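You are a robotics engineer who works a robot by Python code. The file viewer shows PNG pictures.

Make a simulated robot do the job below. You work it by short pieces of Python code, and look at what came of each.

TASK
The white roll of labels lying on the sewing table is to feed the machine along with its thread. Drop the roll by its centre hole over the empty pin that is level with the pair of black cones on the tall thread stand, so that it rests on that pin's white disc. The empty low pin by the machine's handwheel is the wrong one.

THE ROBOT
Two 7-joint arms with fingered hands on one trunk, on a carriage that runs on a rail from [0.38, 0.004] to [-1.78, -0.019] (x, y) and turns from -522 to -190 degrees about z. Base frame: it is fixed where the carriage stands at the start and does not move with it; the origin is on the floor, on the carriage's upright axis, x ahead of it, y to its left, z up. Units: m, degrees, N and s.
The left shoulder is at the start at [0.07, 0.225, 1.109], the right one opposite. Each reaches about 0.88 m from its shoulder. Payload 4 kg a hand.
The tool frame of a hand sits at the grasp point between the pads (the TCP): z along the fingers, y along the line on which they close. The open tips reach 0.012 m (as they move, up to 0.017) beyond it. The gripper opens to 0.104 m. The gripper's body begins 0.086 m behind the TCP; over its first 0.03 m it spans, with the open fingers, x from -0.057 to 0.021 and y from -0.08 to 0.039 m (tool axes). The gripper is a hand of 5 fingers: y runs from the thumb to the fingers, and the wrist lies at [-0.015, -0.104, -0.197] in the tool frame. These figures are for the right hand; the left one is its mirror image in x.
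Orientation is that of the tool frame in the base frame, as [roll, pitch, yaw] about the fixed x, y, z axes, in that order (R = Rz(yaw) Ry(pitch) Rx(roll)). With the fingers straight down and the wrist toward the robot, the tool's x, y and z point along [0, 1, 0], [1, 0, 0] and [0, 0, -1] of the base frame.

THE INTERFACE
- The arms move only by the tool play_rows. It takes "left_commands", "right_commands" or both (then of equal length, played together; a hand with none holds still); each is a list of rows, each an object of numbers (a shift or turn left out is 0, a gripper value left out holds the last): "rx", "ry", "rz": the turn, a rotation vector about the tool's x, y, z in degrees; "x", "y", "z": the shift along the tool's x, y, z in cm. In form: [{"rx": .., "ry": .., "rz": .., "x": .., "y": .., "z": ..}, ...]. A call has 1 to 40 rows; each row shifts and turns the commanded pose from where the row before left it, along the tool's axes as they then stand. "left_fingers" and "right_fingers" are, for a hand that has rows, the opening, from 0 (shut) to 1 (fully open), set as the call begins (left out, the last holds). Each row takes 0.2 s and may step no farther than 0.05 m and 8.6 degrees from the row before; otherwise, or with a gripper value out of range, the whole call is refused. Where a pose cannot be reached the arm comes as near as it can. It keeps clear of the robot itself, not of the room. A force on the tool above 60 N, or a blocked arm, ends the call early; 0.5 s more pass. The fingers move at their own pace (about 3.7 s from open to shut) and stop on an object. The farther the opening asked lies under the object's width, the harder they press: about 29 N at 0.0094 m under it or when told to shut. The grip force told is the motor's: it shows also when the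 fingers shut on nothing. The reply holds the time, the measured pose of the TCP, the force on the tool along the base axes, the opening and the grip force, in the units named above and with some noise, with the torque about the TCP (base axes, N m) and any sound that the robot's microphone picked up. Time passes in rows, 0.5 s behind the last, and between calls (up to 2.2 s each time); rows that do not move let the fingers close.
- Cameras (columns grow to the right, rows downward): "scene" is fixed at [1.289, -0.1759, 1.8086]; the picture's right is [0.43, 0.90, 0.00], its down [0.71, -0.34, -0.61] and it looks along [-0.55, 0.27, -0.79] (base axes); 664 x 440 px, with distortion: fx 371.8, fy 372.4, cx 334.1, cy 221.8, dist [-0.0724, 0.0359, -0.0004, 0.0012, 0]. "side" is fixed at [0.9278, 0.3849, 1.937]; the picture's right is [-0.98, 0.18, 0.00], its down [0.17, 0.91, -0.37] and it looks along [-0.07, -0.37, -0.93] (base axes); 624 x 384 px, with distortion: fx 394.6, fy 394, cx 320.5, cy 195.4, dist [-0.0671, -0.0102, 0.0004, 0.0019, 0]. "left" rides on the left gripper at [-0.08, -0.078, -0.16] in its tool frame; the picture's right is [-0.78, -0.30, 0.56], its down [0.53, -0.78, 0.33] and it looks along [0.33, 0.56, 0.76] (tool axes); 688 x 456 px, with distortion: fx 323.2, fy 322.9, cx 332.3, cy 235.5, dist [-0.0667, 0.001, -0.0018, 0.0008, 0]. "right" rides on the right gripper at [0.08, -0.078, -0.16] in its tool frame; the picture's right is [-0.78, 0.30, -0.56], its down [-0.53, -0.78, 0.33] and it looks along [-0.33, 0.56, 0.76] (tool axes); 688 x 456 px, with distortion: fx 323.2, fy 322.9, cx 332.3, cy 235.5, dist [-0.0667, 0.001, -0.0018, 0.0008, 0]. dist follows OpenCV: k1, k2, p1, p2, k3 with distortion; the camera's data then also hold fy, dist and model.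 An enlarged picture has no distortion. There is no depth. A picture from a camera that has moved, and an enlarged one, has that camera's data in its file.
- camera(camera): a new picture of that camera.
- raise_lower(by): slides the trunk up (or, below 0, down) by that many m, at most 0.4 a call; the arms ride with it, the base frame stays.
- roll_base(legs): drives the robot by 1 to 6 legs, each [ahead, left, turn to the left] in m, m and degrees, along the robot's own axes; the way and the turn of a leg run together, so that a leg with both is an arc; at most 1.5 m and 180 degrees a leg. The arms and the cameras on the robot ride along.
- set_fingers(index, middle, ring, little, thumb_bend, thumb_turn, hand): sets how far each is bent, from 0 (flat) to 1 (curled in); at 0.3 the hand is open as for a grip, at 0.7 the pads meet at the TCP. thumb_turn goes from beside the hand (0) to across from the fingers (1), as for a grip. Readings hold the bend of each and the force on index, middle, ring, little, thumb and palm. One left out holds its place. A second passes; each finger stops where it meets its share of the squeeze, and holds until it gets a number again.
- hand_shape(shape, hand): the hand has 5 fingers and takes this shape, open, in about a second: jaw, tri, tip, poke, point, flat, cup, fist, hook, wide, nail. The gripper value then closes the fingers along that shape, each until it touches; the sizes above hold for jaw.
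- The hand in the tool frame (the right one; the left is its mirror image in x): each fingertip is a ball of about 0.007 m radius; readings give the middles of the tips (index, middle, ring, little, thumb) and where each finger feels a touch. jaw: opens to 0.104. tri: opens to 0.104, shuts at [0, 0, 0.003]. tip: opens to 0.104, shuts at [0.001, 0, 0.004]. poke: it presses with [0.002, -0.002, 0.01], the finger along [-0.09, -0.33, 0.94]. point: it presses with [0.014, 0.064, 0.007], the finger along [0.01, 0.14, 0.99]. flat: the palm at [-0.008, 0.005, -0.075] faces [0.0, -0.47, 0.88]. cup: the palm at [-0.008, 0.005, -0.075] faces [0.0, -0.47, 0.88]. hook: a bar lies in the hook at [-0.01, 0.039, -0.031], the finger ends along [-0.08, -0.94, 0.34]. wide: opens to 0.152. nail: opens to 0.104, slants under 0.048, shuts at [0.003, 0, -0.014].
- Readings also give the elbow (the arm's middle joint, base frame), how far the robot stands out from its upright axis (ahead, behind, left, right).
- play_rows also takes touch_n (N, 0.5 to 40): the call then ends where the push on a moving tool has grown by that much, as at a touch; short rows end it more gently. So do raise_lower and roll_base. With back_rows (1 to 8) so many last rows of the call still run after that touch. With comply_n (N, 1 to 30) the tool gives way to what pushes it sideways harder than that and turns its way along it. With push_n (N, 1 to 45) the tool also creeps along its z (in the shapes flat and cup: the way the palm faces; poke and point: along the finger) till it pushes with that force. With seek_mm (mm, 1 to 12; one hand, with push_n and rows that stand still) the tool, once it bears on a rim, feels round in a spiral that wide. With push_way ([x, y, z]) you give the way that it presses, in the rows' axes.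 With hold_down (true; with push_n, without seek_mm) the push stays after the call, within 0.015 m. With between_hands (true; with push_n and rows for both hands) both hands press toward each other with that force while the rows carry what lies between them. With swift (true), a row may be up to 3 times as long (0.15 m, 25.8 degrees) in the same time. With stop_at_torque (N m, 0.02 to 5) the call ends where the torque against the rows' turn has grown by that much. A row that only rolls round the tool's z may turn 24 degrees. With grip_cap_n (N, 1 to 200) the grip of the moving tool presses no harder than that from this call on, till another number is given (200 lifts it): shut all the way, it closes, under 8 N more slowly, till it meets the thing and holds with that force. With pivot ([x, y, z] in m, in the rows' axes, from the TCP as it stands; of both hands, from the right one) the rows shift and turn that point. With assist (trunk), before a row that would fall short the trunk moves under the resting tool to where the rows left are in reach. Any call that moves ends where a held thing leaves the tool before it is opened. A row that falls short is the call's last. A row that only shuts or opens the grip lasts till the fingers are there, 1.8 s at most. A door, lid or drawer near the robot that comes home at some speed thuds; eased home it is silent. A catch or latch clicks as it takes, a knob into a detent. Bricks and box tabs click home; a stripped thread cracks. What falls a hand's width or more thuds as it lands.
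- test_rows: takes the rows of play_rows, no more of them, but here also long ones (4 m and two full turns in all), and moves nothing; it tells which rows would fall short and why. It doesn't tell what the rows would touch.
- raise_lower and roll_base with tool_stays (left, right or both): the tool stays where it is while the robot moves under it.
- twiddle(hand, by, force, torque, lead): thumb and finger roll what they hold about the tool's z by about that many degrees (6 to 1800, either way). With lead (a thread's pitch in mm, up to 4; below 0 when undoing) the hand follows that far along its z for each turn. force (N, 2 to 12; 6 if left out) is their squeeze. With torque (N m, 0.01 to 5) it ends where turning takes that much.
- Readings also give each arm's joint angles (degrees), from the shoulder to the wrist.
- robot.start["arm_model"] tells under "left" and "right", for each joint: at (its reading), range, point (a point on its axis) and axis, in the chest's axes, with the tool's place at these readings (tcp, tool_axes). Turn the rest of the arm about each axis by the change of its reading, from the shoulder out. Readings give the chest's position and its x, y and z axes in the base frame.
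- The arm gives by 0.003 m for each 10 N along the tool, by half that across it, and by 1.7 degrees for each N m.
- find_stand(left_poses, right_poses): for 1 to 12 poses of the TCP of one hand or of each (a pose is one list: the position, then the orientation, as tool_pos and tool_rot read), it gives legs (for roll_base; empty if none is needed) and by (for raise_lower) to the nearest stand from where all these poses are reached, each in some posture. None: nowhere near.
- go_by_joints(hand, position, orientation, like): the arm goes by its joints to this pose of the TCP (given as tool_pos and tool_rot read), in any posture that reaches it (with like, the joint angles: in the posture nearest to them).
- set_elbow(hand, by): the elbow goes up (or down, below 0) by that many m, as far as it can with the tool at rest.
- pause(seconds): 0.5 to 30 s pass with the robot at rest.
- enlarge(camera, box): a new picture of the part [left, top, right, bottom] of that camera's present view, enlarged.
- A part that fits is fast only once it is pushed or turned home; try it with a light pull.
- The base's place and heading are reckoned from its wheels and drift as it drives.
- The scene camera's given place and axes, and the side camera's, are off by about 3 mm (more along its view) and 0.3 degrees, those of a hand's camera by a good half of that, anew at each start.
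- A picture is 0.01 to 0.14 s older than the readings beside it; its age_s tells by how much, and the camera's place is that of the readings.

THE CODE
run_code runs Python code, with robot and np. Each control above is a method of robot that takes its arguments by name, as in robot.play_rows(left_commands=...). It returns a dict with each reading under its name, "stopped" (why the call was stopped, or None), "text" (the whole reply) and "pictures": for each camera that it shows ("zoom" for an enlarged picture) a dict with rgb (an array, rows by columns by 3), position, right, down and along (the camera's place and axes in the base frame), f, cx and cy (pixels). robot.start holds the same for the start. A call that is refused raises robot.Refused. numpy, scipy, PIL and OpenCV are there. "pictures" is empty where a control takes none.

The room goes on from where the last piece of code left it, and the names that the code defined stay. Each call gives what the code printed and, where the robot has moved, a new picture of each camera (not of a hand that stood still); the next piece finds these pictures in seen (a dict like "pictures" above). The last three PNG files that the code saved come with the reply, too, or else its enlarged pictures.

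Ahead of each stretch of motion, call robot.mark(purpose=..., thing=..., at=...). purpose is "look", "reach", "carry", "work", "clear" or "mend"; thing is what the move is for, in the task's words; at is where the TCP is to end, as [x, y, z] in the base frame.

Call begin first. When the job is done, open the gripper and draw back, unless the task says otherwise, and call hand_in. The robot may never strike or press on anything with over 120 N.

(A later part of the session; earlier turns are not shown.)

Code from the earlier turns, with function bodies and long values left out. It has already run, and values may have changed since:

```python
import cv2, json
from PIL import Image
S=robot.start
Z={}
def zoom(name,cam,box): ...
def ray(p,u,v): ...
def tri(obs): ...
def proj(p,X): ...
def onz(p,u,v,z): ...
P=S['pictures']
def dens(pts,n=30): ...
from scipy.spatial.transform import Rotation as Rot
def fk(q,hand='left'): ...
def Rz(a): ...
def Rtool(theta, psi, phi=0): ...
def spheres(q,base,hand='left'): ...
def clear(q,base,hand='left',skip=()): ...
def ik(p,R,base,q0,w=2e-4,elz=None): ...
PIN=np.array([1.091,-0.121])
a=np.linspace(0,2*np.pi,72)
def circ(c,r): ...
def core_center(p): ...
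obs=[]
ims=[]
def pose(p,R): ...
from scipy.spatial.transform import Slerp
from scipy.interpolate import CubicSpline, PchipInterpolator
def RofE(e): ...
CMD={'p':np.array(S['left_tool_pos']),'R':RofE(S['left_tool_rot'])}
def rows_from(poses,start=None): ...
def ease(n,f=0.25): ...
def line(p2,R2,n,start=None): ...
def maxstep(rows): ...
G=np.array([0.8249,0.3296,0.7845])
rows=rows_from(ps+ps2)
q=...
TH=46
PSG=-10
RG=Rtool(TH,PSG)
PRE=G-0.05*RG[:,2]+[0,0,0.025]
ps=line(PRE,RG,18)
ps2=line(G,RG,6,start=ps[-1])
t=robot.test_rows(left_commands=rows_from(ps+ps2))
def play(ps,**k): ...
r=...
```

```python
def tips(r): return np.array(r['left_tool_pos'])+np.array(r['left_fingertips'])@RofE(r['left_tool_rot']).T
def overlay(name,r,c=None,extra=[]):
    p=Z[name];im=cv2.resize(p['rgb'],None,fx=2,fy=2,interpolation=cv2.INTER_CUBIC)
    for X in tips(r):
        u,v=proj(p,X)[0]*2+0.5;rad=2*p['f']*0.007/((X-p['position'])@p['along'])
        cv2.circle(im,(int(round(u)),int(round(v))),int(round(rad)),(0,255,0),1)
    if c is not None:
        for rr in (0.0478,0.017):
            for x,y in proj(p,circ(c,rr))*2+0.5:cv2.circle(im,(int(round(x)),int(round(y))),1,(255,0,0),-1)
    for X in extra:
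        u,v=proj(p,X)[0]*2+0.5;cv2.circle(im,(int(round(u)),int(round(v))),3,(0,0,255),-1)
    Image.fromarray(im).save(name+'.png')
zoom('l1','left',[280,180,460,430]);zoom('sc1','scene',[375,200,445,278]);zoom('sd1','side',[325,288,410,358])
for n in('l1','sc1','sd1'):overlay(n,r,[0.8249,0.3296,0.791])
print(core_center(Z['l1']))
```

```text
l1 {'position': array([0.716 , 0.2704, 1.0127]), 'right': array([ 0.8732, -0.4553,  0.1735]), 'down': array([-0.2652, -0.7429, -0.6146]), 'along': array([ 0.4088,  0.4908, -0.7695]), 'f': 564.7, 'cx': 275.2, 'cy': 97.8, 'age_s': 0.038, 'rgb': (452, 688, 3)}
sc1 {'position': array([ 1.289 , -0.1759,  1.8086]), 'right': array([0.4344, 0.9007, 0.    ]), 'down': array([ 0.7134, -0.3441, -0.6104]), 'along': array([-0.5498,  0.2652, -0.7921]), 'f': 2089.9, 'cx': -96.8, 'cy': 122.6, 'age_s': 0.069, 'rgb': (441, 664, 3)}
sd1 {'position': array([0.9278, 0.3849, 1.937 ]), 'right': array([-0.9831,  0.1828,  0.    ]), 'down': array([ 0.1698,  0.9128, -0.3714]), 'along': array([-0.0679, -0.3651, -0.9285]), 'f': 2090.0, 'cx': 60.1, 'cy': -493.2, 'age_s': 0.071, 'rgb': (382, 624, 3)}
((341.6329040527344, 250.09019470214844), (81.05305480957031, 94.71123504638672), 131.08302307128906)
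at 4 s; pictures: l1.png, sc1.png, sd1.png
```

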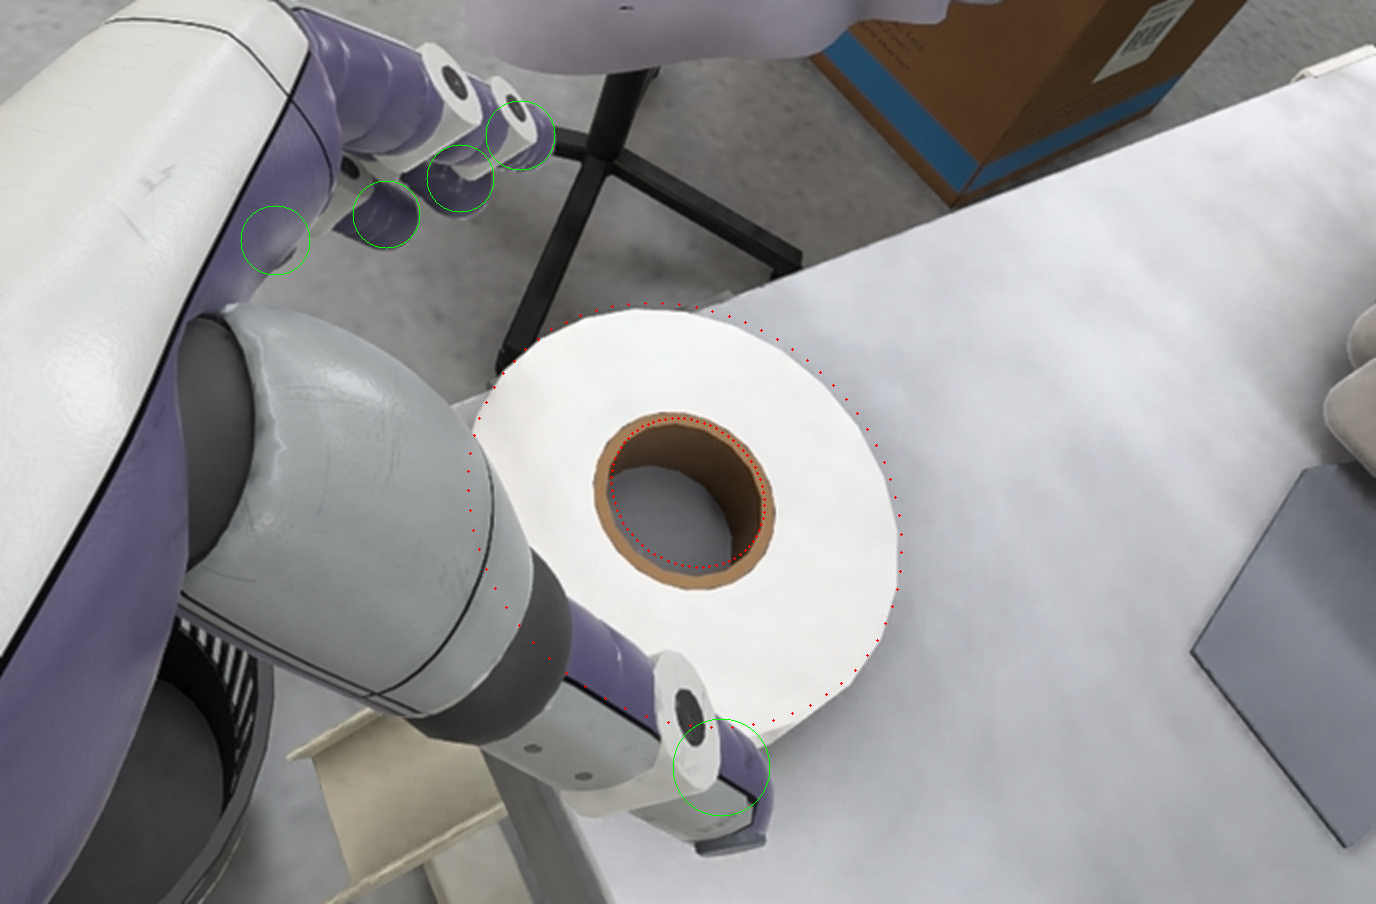

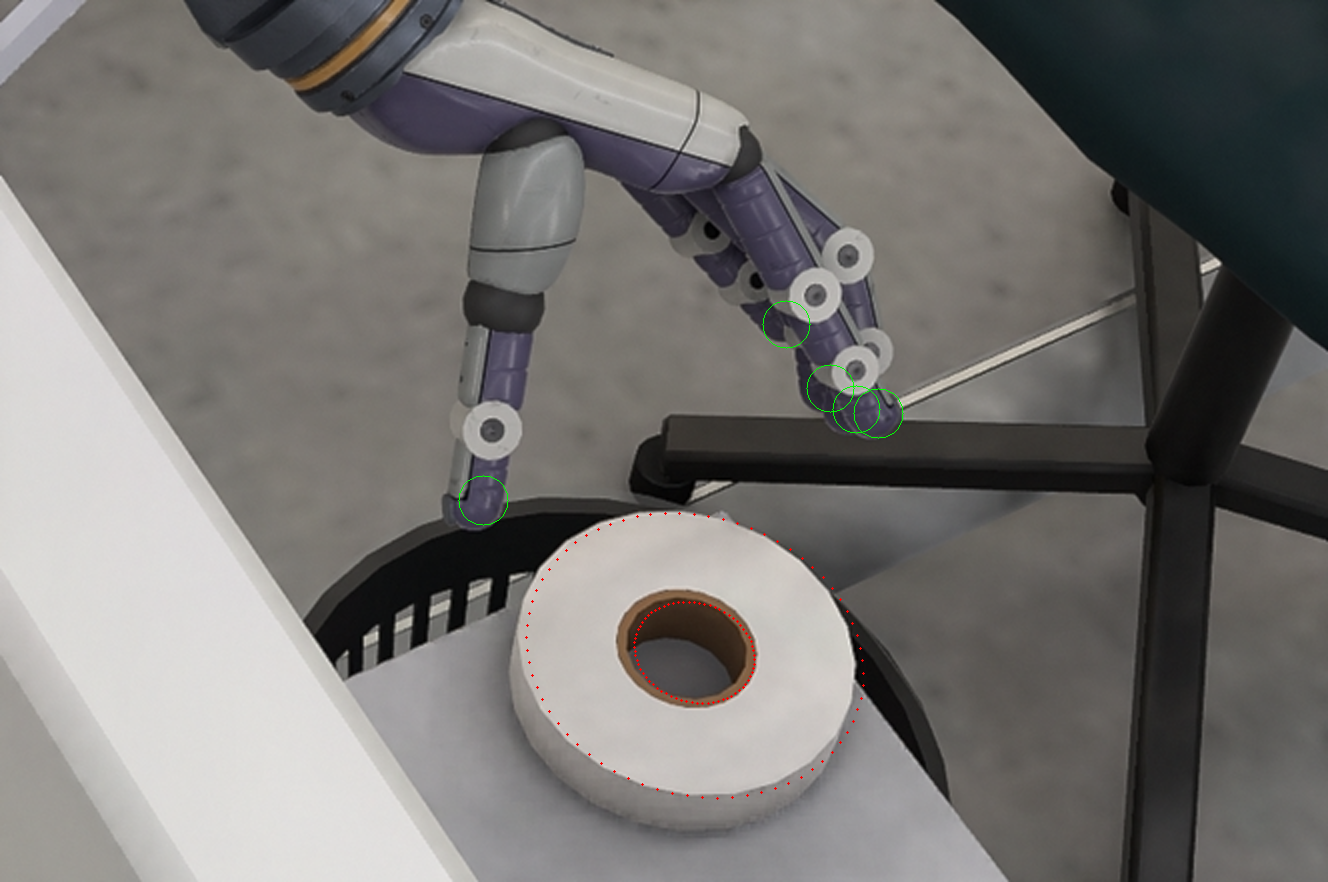

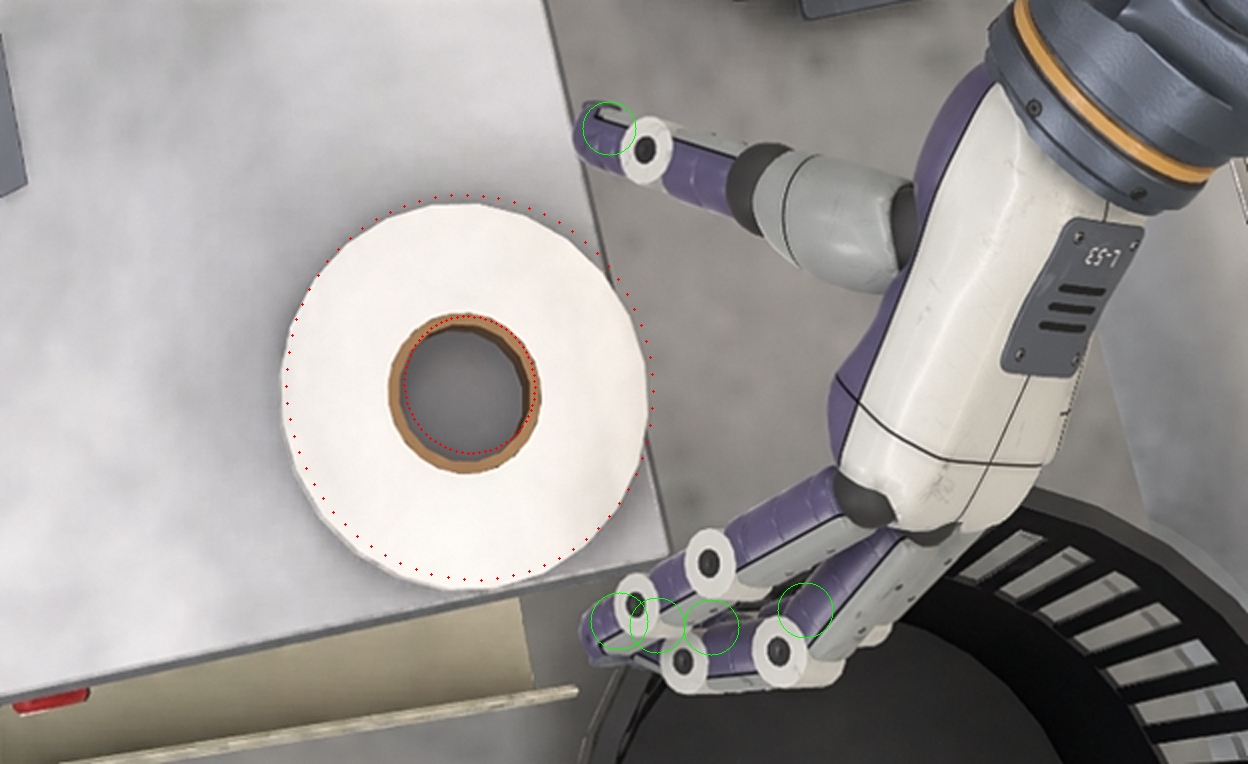

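```python
ROLL=np.array([0.8238,0.3290,0.791])
G=np.array([0.8228,0.3292,0.784])
robot.mark(purpose='reach',thing='white roll of labels',at=[float(x) for x in G])
r=play(line(G,RG,8),touch_n=6)
zoom('l2','left',[260,170,460,430]);zoom('sc2','scene',[380,215,445,285]);zoom('sd2','side',[325,292,400,358])
for n in('l2','sc2','sd2'):overlay(n,r,ROLL)
```

```text
time: 7.4
left_tool_pos: [0.8226, 0.3272, 0.7844]
left_tool_rot: [180.0, 46.1, 169.8]
left_ft_force: [0.4, 0.4, 0.8]
left_wrist_torque: [0.0, 0.01, -0.02]
left_grip_width: 0.1038
left_gripper_force: 0.0
left_shape: jaw
left_bend: [0.3, 0.3, 0.3, 0.3, 0.3, 0.97]
left_finger forces: [0.3, 0.1, 0.1, 0.0, 0.0, 0.2]
left_fingertips: [[-0.0061, 0.0593, 0.0031], [0.0108, 0.0596, 0.0037], [0.0279, 0.0601, -0.0002], [0.0427, 0.0563, -0.0184], [-0.0008, -0.0586, 0.0019]]
left_joint angles: [63.4, 25.1, -70.3, 49.1, 10.4, -58.0, 140.1]
left_elbow: [0.3552, 0.349, 0.972]
right_tool_pos: [0.5838, -0.1426, 1.2755]
right_tool_rot: [-179.9, 0.0, 90.0]
right_ft_force: [-0.3, -0.4, 0.1]
right_wrist_torque: [-0.05, 0.02, -0.02]
right_grip_width: 0.1039
right_gripper_force: 0.0
right_shape: jaw
right_bend: [0.3, 0.3, 0.3, 0.3, 0.3, 0.97]
right_finger forces: [0.0, 0.1, 0.1, 0.1, 0.0, 0.1]
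right_fingertips: [[0.0061, 0.0579, 0.0031], [-0.0111, 0.0592, 0.0043], [-0.0284, 0.0589, 0.0005], [-0.0439, 0.0572, -0.0191], [-0.0006, -0.0589, 0.0021]]
right_joint angles: [123.9, 27.9, -76.6, 73.9, -96.0, 100.7, -134.9]
right_elbow: [0.326, -0.3674, 1.2846]
left joints allow a turn about the tool's z of: [80.0, -40.0]
trunk travel left (down, up): [-0.604, 0.336]
robot x, y, heading: [0.0005, -0.0012, 0.3]
stands out: [0.849, 2.002, 0.425, 0.442]
chest position: [-0.0002, -0.001, 1.1084]
chest axes: [[1.0, 0.0, 0.0001], [0.0, 1.0, 0.0], [-0.0001, 0.0, 1.0]]
stopped None err [-0.0002 -0.002   0.0004] [-0.02 -0.1  -0.2 ]
l2 {'position': array([0.7493, 0.2633, 0.9539]), 'right': array([ 0.8734, -0.4546,  0.1744]), 'down': array([-0.2643, -0.7433, -0.6146]), 'along': array([ 0.4091,  0.4907, -0.7693]), 'f': 543.2, 'cx': 295.2, 'cy': 111.2, 'age_s': 0.031, 'rgb': (452, 688, 3)}
sc2 {'position': array([ 1.289 , -0.1759,  1.8086]), 'right': array([0.4344, 0.9007, 0.    ]), 'down': array([ 0.7134, -0.3441, -0.6104]), 'along': array([-0.5498,  0.2652, -0.7921]), 'f': 2326.9, 'cx': -161.5, 'cy': 42.5, 'age_s': 0.062, 'rgb': (441, 664, 3)}
sd2 {'position': array([0.9278, 0.3849, 1.937 ]), 'right': array([-0.9831,  0.1828,  0.    ]), 'down': array([ 0.1698,  0.9128, -0.3714]), 'along': array([-0.0679, -0.3651, -0.9285]), 'f': 2215.4, 'cx': 73.5, 'cy': -545.1, 'age_s': 0.064, 'rgb': (382, 624, 3)}
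at 7 s; pictures: scene, left, side, l2.png, sc2.png, sd2.png
```

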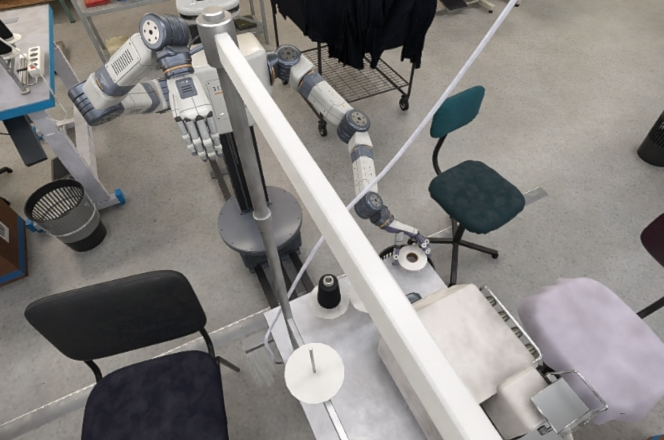

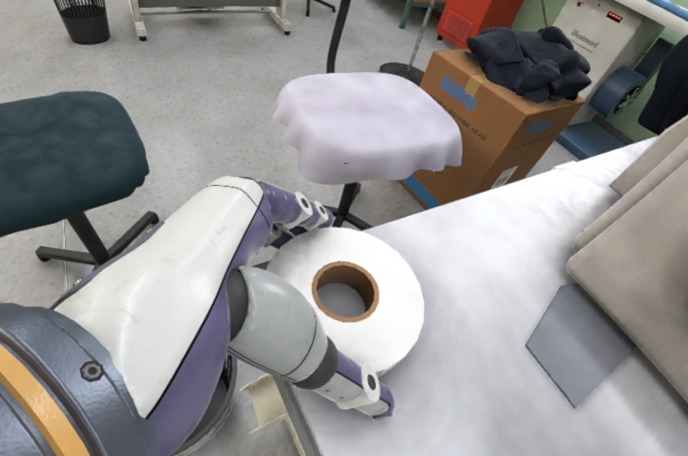

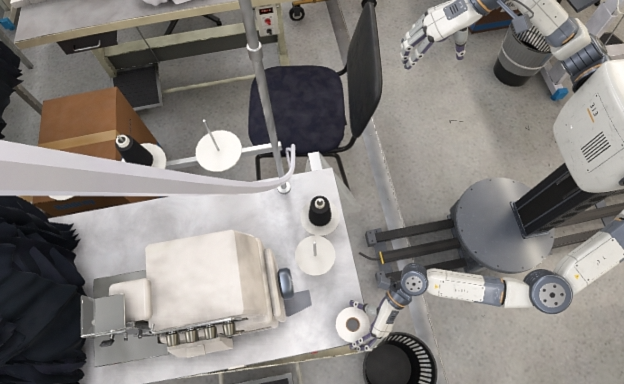

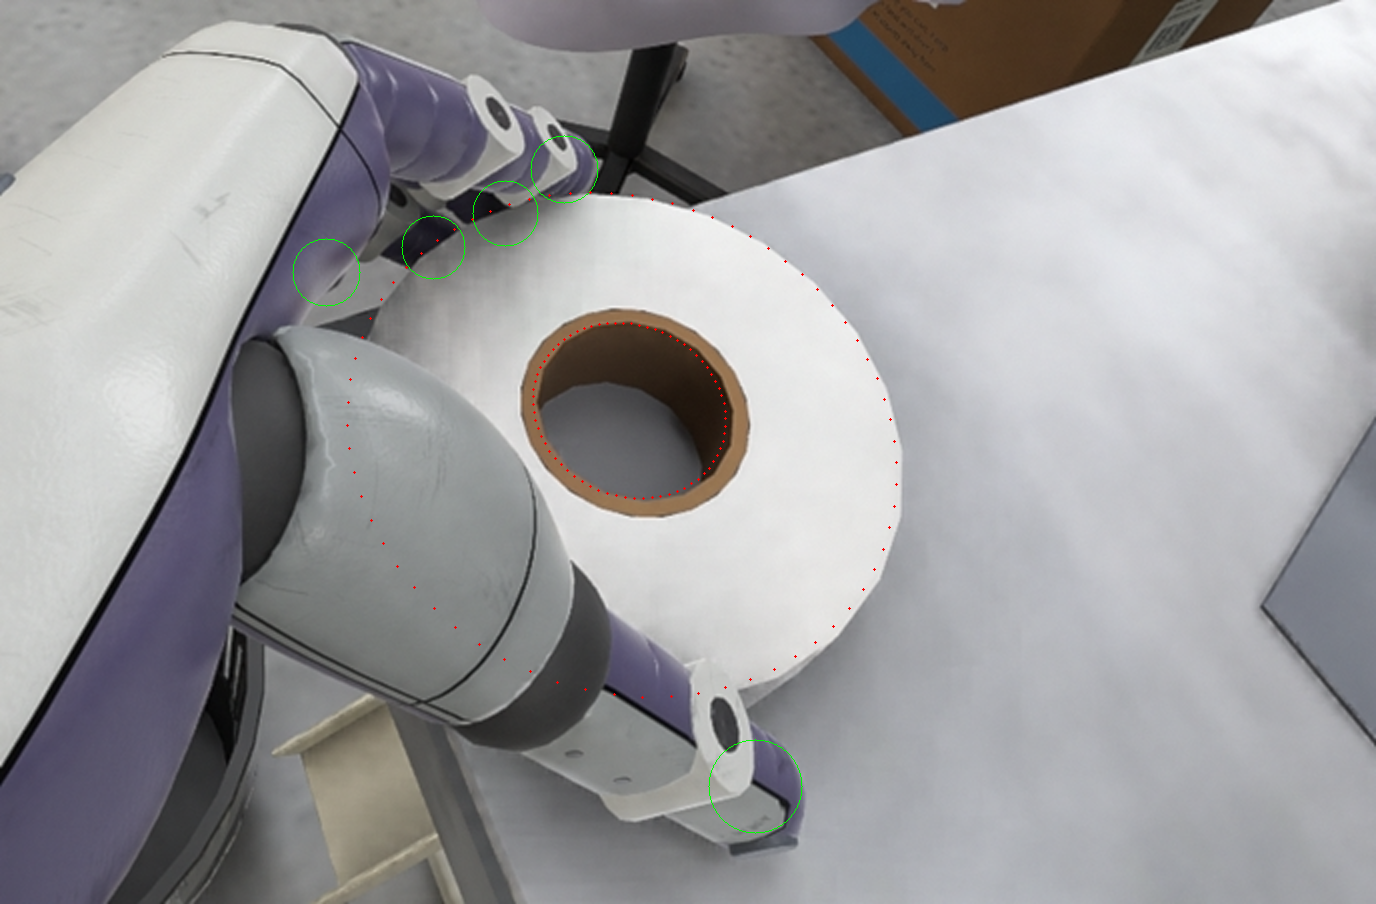

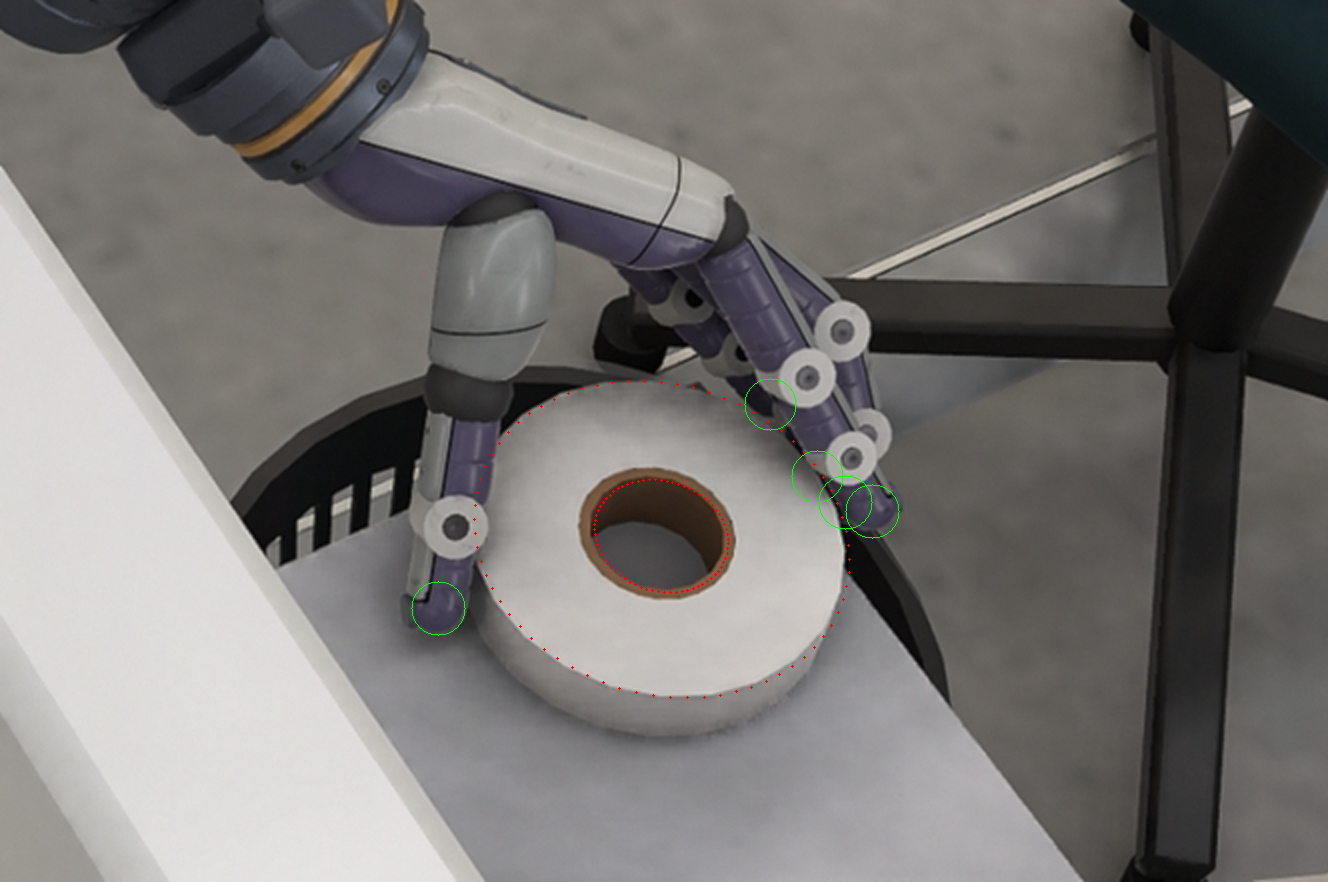

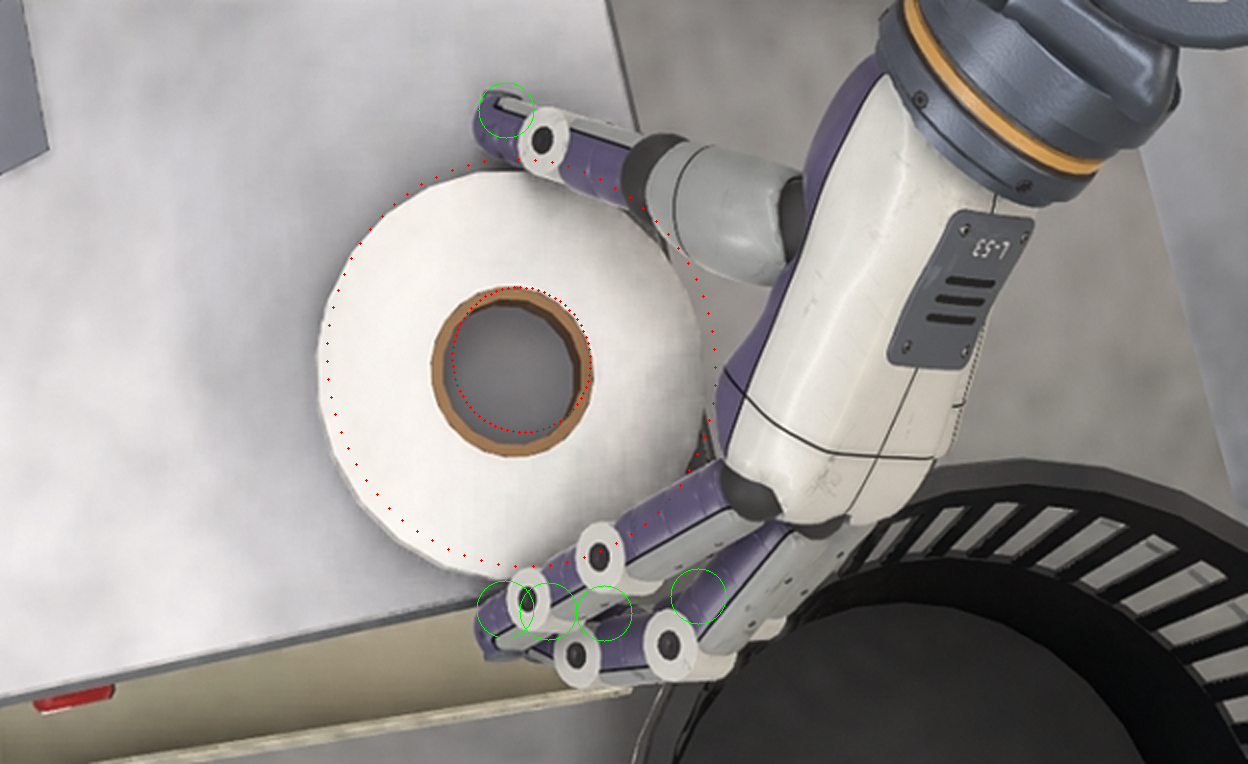

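```python
r=robot.set_fingers(hand='left',index=0.42,middle=0.42,thumb_bend=0.44,ring=0.22,little=0.22)
def brief(r):
    print('\n'.join(l for l in r['text'].split('\n') if not l.startswith('right_')));print('stopped',r['stopped'])
brief(r)
zoom('l3','left',[260,170,460,430]);zoom('sc3','scene',[380,215,445,285]);zoom('sd3','side',[325,292,400,358])
for n in('l3','sc3','sd3'):overlay(n,r,ROLL)
```

```text
time: 8.6
left_tool_pos: [0.8227, 0.3303, 0.7846]
left_tool_rot: [179.8, 46.1, 169.7]
left_ft_force: [1.0, 0.9, 2.3]
left_mean force: [0.11, 0.17, 0.8]
left_wrist_torque: [0.16, 0.01, -0.02]
left_grip_width: 0.0837
left_gripper_force: 15.6
left_shape: fingers
left_bend: [0.35, 0.35, 0.22, 0.23, 0.45, 0.95]
left_finger forces: [6.4, 9.1, 0.0, 0.0, 14.4, 0.1]
left_fingertips: [[-0.0059, 0.0525, 0.0038], [0.0124, 0.0531, 0.0045], [0.0272, 0.0694, -0.0041], [0.0458, 0.0619, -0.022], [-0.0055, -0.0461, 0.0028]]
left_touch: [[-0.0055, 0.0482, -0.0038], [0.0128, 0.0485, 0.003], -, -, [-0.007, -0.0411, 0.004]]
left_joint angles: [63.4, 25.1, -70.3, 49.1, 10.3, -58.1, 140.1]
left_elbow: [0.3552, 0.349, 0.972]
trunk travel left (down, up): [-0.604, 0.336]
robot x, y, heading: [0.0005, -0.0012, 0.3]
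stands out: [0.849, 2.002, 0.426, 0.442]
chest position: [-0.0003, -0.001, 1.1084]
chest axes: [[1.0, 0.0001, 0.0002], [-0.0001, 1.0, 0.0], [-0.0002, 0.0, 1.0]]
stopped None
l3 {'position': array([0.7485, 0.2631, 0.9547]), 'right': array([ 0.8733, -0.4552,  0.1735]), 'down': array([-0.2637, -0.7412, -0.6174]), 'along': array([ 0.4096,  0.4934, -0.7673]), 'f': 543.2, 'cx': 295.2, 'cy': 111.2, 'age_s': 0.029, 'rgb': (452, 688, 3)}
sc3 {'position': array([ 1.289 , -0.1759,  1.8086]), 'right': array([0.4344, 0.9007, 0.    ]), 'down': array([ 0.7134, -0.3441, -0.6104]), 'along': array([-0.5498,  0.2652, -0.7921]), 'f': 2326.9, 'cx': -161.5, 'cy': 42.5, 'age_s': 0.094, 'rgb': (441, 664, 3)}
sd3 {'position': array([0.9278, 0.3849, 1.937 ]), 'right': array([-0.9831,  0.1828,  0.    ]), 'down': array([ 0.1698,  0.9128, -0.3714]), 'along': array([-0.0679, -0.3651, -0.9285]), 'f': 2215.4, 'cx': 73.5, 'cy': -545.1, 'age_s': 0.095, 'rgb': (382, 624, 3)}
at 9 s; pictures: scene, left, side, l3.png, sc3.png, sd3.png
```

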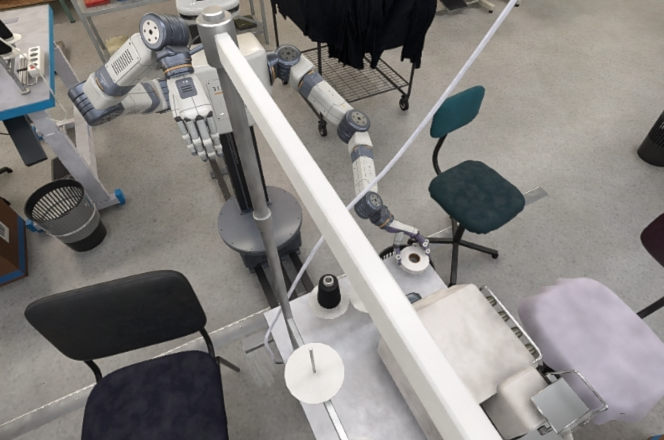

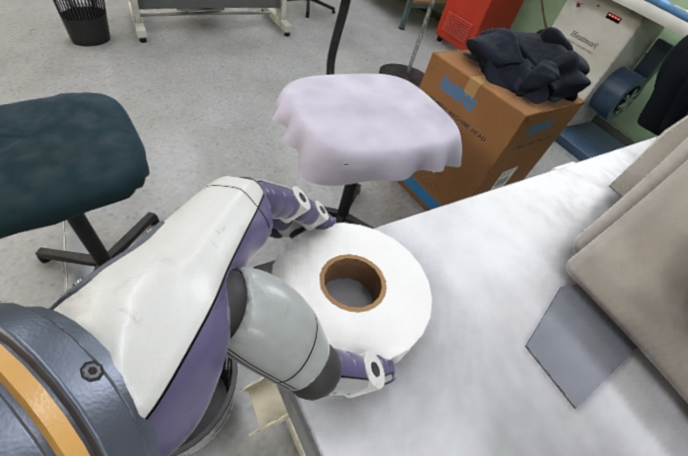

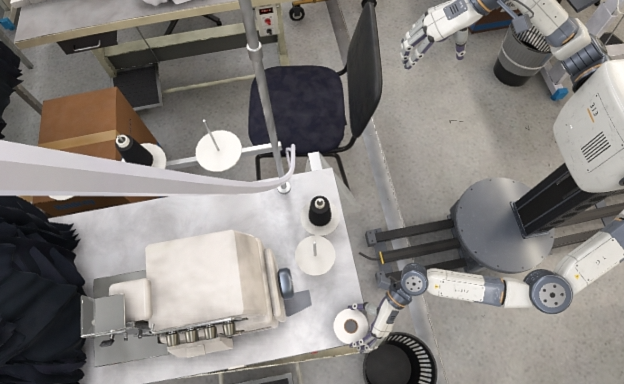

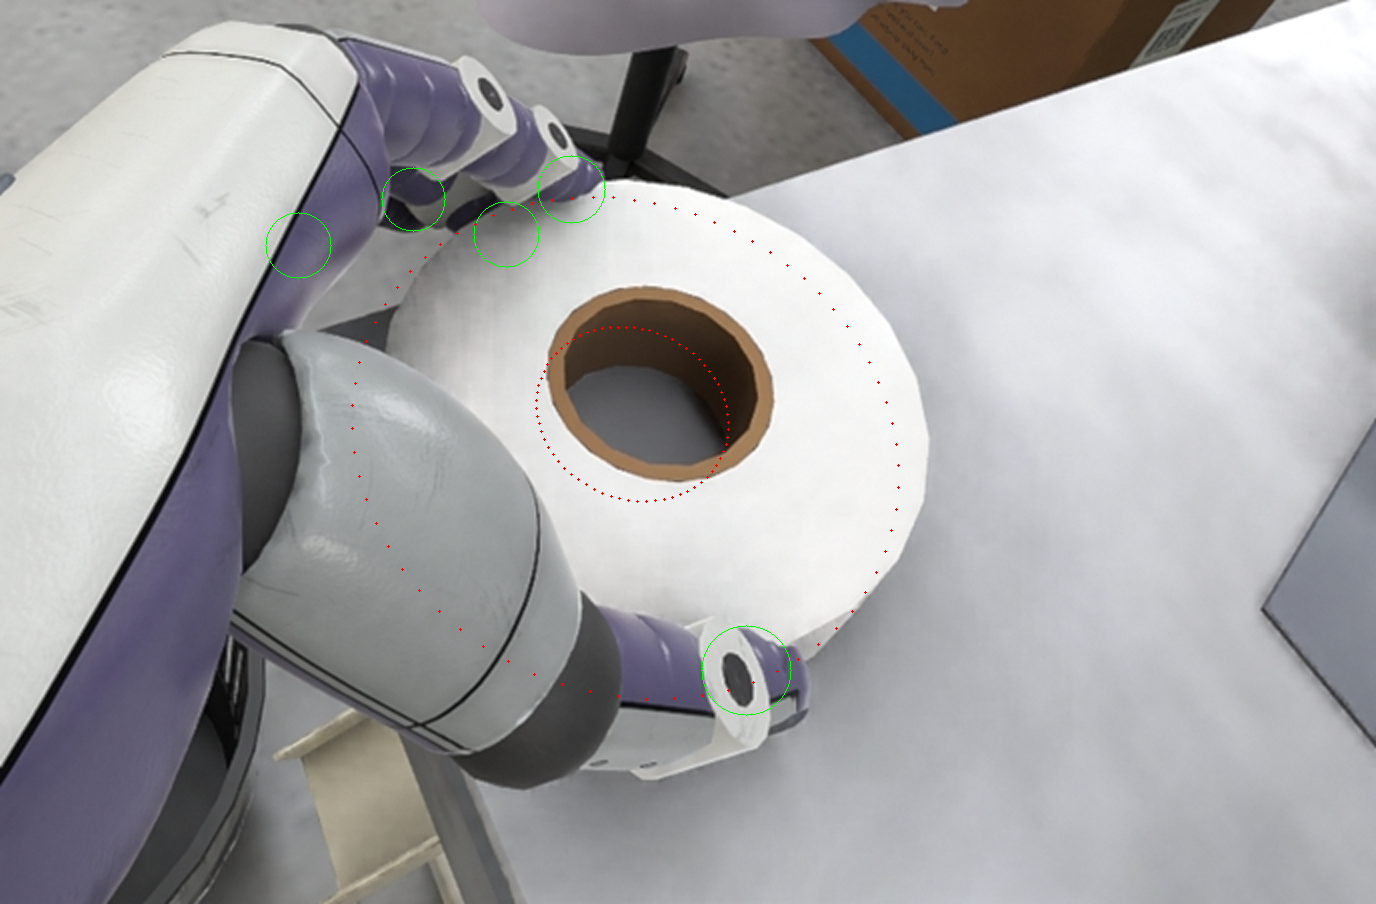

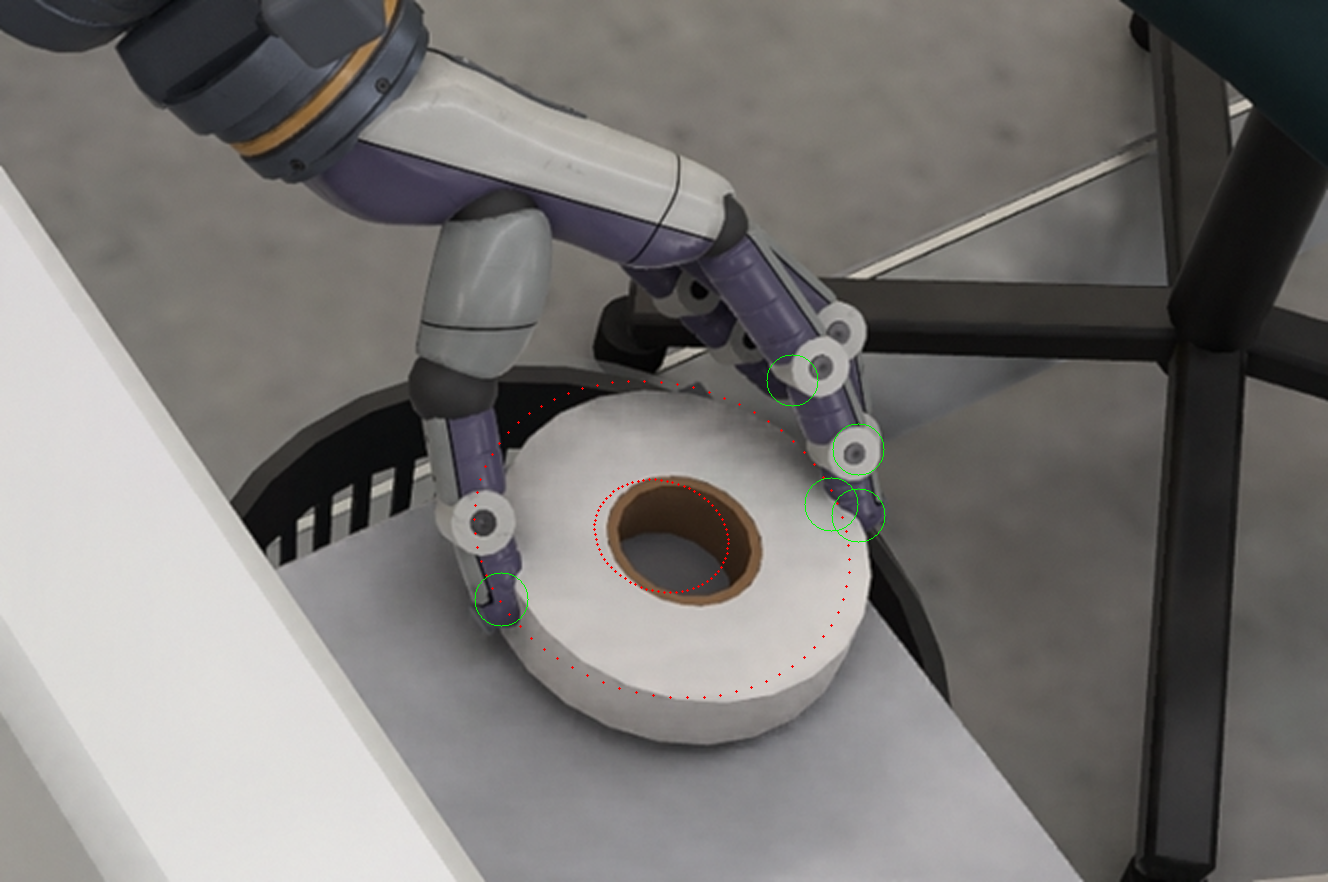

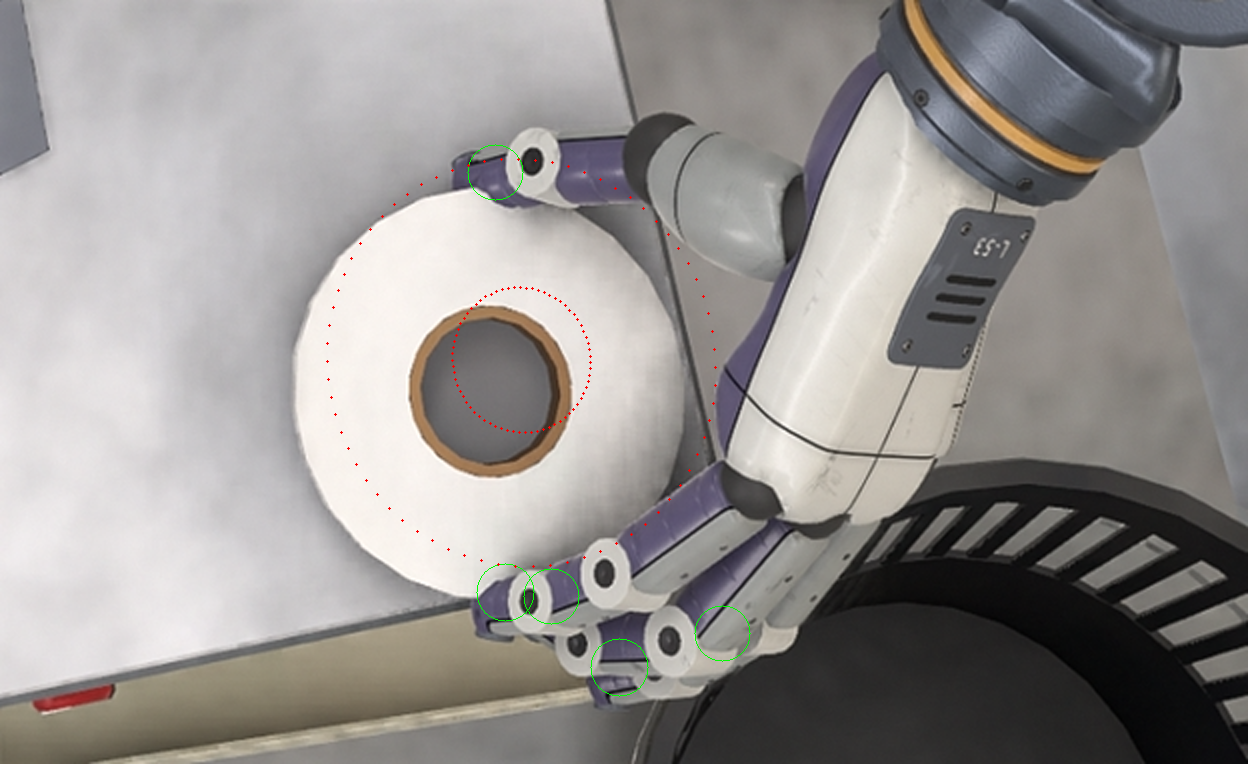

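```python
def spline_path(wps,n,f=0.25):
    # wps: rows of x,y,z,psi ; smooth curve, eased in time
    W=np.array(wps,float);d=np.r_[0,np.cumsum(np.linalg.norm(np.diff(W*[1,1,1,0.003],axis=0),axis=1))]
    cs=PchipInterpolator(d,W);u=np.linspace(0,d[-1],600);Q=cs(u)
    L=np.r_[0,np.cumsum(np.linalg.norm(np.diff(Q*[1,1,1,0.003],axis=0),axis=1))]
    out=cs(np.interp(ease(n,f)*L[-1],L,u));return [(o[:3],Rtool(TH,o[3])) for o in out]
def sim(ps,q,base,every=2):
    for i,(p,R) in enumerate(ps):
        q,e,el=ik(p,R,base,q)
        if i%every==every-1 or i==len(ps)-1:print(np.round(p,2),q.round(),round(e,3),el.round(2),clear(q,base)[:2])
    return q
W1=[0.82,0.33,1.10,-55]
lift=spline_path([[*G,PSG],[G[0],G[1],0.83,PSG],W1],14)
print(maxstep(rows_from(lift)),robot.test_rows(left_commands=rows_from(lift))['text'])
q=sim(lift,np.array(r['left_joint angles']),(0,0,1.1085))
print('drive');qr=np.array(r['right_joint angles'])
for s in np.linspace(0.1,1,10):
    base=(0.355*s,-42*s,1.1085);q=sim([lift[-1]],q,base);print('     right',clear(qr,base,'right')[0])
print('carry')
carry=spline_path([W1,[0.95,0.24,1.18,-85],[1.07,0.07,1.225,-115],[1.091,-0.115,1.243,-122]],20)
q=sim(carry,q,base,1)
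q=sim(line([1.091,-0.115,1.092],carry[-1][1],8,start=carry[-1]),q,base)
print('green chair back',onz(P['scene'],457,110,0.8))
```

```text
(np.float64(3.363407694815645), np.float64(7.257536062693775)) every row is in reach
left fingertips at the last pose, as now bent (base frame): [[0.868, 0.354, 1.102], [0.86, 0.364, 1.089], [0.865, 0.388, 1.083], [0.843, 0.404, 1.082], [0.786, 0.298, 1.102]]
[0.82 0.33 0.8 ] [ 65.  26. -70.  51.  12. -60. 138.] 0.0 [0.36 0.36 0.98] [(0.021, 'table', 'fing'), (0.094, 'lowdisc', 'thumb')]
[0.82 0.33 0.86] [ 68.  29. -68.  58.  15. -65. 134.] 0.0 [0.36 0.37 1.  ] [(0.071, 'table', 'fing'), (0.093, 'lowdisc', 'thumb')]
[0.82 0.33 0.93] [ 73.  33. -67.  64.  21. -67. 125.] 0.0 [0.35 0.4  1.03] [(0.128, 'lowdisc', 'thumb'), (0.135, 'mach2', 'fing')]
[0.82 0.33 0.99] [ 77.  37. -64.  66.  31. -63. 112.] 0.0 [0.35 0.42 1.05] [(0.125, 'mach2', 'fing'), (0.16, 'lowpin', 'thumb')]
[0.82 0.33 1.04] [ 81.  39. -61.  64.  45. -58.  92.] 0.0 [0.34 0.43 1.08] [(0.12, 'mach2', 'fing'), (0.173, 'machine', 'fing')]
[0.82 0.33 1.09] [ 85.  38. -56.  56.  61. -57.  68.] 0.0 [0.35 0.42 1.1 ] [(0.13, 'mach2', 'fing'), (0.16, 'machine', 'fing')]
[0.82 0.33 1.1 ] [ 87.  37. -55.  51.  66. -57.  59.] 0.0 [0.35 0.42 1.11] [(0.136, 'mach2', 'fing'), (0.158, 'machine', 'fing')]
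drive
[0.82 0.33 1.1 ] [ 81.  51. -51.  69.  65. -61.  67.] 0.0 [0.37 0.46 1.09] [(0.136, 'mach2', 'fing'), (0.158, 'machine', 'fing')]
     right (0.258, 'pole', 'fing')
[0.82 0.33 1.1 ] [ 74.  63. -46.  83.  66. -64.  73.] 0.0 [0.38 0.48 1.08] [(0.136, 'mach2', 'fing'), (0.158, 'machine', 'fing')]
     right (0.253, 'pole', 'fing')
[0.82 0.33 1.1 ] [ 65.  77. -39.  94.  69. -63.  78.] 0.0 [0.38 0.51 1.08] [(0.136, 'mach2', 'fing'), (0.158, 'machine', 'fing')]
     right (0.259, 'pole', 'fing')
[0.82 0.33 1.1 ] [ 53.  95. -35. 104.  77. -54.  83.] 0.0 [0.37 0.52 1.13] [(0.136, 'mach2', 'fing'), (0.158, 'machine', 'fing')]
     right (0.273, 'pole', 'fing')
[0.82 0.33 1.1 ] [ 60. 111. -48. 112.  84. -45.  85.] 0.0 [0.36 0.52 1.17] [(0.136, 'mach2', 'fing'), (0.158, 'machine', 'fing')]
     right (0.295, 'pole', 'fing')
[0.82 0.33 1.1 ] [ 69. 124. -58. 119.  88. -43.  83.] 0.0 [0.35 0.51 1.18] [(0.136, 'mach2', 'fing'), (0.158, 'machine', 'fing')]
     right (0.298, 'pole', 'cam')
[0.82 0.33 1.1 ] [ 76. 136. -63. 124.  93. -44.  78.] 0.0 [0.35 0.49 1.17] [(0.136, 'mach2', 'fing'), (0.158, 'machine', 'fing')]
     right (0.3, 'pole', 'cam')
[0.82 0.33 1.1 ] [ 89. 146. -65. 128.  96. -53.  72.] 0.0 [0.35 0.47 1.12] [(0.136, 'mach2', 'fing'), (0.158, 'machine', 'fing')]
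     right (0.305, 'pole', 'cam')
[0.82 0.33 1.1 ] [120. 146. -63. 131.  90. -84.  67.] 0.0 [0.45 0.45 0.98] [(0.136, 'mach2', 'fing'), (0.158, 'machine', 'fing')]
     right (0.314, 'pole', 'cam')
[0.82 0.33 1.1 ] [ 135.  146.  -53.  131.   89. -105.   63.] 0.0 [0.54 0.41 0.92] [(0.136, 'mach2', 'fing'), (0.158, 'machine', 'fing')]
     right (0.325, 'pole', 'cam')
carry
[0.82 0.33 1.1 ] [ 135.  145.  -53.  131.   90. -105.   63.] 0.0 [0.55 0.41 0.92] [(0.134, 'mach2', 'fing'), (0.155, 'machine', 'fing')]
[0.83 0.32 1.11] [ 134.  144.  -54.  130.   90. -104.   63.] 0.0 [0.55 0.42 0.93] [(0.13, 'mach2', 'fing'), (0.145, 'machine', 'fing')]
[0.85 0.32 1.12] [ 133.  141.  -56.  127.   91. -102.   62.] 0.0 [0.57 0.42 0.95] [(0.123, 'mach2', 'fing'), (0.131, 'machine', 'fing')]
[0.86 0.31 1.13] [ 131.  137.  -57.  124.   92. -100.   61.] 0.0 [0.58 0.43 0.96] [(0.115, 'machine', 'fing'), (0.118, 'mach2', 'fing')]
[0.89 0.29 1.15] [129. 131. -59. 119.  94. -99.  60.] 0.0 [0.61 0.44 0.98] [(0.094, 'machine', 'fing'), (0.121, 'mach2', 'fing')]
[0.92 0.27 1.16] [128. 125. -62. 114.  95. -97.  57.] 0.0 [0.64 0.44 1.  ] [(0.078, 'machine', 'fing'), (0.134, 'mach2', 'fing')]
[0.94 0.25 1.18] [128. 119. -65. 108.  97. -95.  54.] 0.0 [0.67 0.43 1.02] [(0.074, 'machine', 'fing'), (0.148, 'mach2', 'fing')]
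[0.97 0.22 1.19] [127. 113. -68. 103.  99. -93.  50.] 0.0 [0.7  0.43 1.04] [(0.079, 'machine', 'fing'), (0.128, 'cord', 'cam')]
[0.99 0.2  1.2 ] [126. 108. -70.  97. 102. -91.  46.] 0.0 [0.72 0.42 1.06] [(0.088, 'machine', 'fing'), (0.103, 'cord', 'cam')]
[1.02 0.17 1.2 ] [125. 102. -73.  90. 105. -89.  41.] 0.0 [0.75 0.4  1.08] [(0.084, 'cord', 'cam'), (0.096, 'machine', 'fing')]
[1.04 0.14 1.21] [124.  96. -75.  83. 108. -88.  36.] 0.0 [0.77 0.39 1.11] [(0.072, 'cord', 'cam'), (0.104, 'machine', 'fing')]
[1.06 0.11 1.22] [122.  89. -77.  77. 110. -86.  32.] 0.0 [0.8  0.36 1.12] [(0.068, 'cord', 'cam'), (0.111, 'machine', 'fing')]
[1.07 0.07 1.23] [121.  84. -77.  73. 112. -85.  30.] 0.0 [0.82 0.34 1.14] [(0.069, 'cord', 'cam'), (0.117, 'machine', 'fing')]
[1.08 0.03 1.23] [119.  79. -78.  70. 113. -83.  29.] 0.0 [0.83 0.32 1.15] [(0.076, 'cord', 'cam'), (0.125, 'mach2', 'elbow')]
[ 1.08 -0.01  1.24] [118.  73. -79.  67. 114. -81.  29.] 0.0 [0.85 0.3  1.17] [(0.087, 'cord', 'wrist'), (0.113, 'cone2', 'fing')]
[ 1.09 -0.05  1.24] [117.  69. -79.  65. 114. -79.  29.] 0.0 [0.86 0.27 1.18] [(0.077, 'cord', 'fore'), (0.092, 'cone2', 'fing')]
[ 1.09 -0.08  1.24] [116.  65. -79.  63. 114. -78.  30.] 0.0 [0.86 0.25 1.18] [(0.067, 'cord', 'fore'), (0.077, 'cone2', 'fing')]
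[ 1.09 -0.1   1.24] [116.  63. -80.  62. 114. -76.  30.] 0.0 [0.87 0.24 1.19] [(0.058, 'cord', 'fore'), (0.071, 'cone2', 'fing')]
[ 1.09 -0.11  1.24] [116.  62. -80.  61. 114. -76.  31.] 0.0 [0.87 0.23 1.19] [(0.054, 'cord', 'fore'), (0.069, 'cone2', 'fing')]
[ 1.09 -0.12  1.24] [115.  61. -80.  61. 114. -75.  31.] 0.0 [0.87 0.23 1.19] [(0.052, 'cord', 'fore'), (0.068, 'cone2', 'fing')]
[ 1.09 -0.12  1.22] [113.  64. -80.  65. 114. -72.  31.] 0.0 [0.87 0.24 1.18] [(0.061, 'cone2', 'fing'), (0.063, 'cord', 'fore')]
[ 1.09 -0.12  1.17] [107.  68. -81.  71. 115. -66.  30.] 0.0 [0.87 0.26 1.15] [(0.06, 'cone2', 'fing'), (0.069, 'pole', 'thumb')]
[ 1.09 -0.12  1.12] [102.  71. -82.  76. 117. -60.  28.] 0.0 [0.86 0.28 1.14] [(0.045, 'disc2', 'fing'), (0.06, 'cone2', 'fing')]
[ 1.09 -0.12  1.09] [ 99.  73. -83.  78. 118. -57.  26.] 0.0 [0.86 0.28 1.13] [(0.04, 'disc2', 'fing'), (0.06, 'cone2', 'fing')]
green chair back [0.25600082 0.93964417 0.8       ]
at 9 s; pictures: scene, side
```

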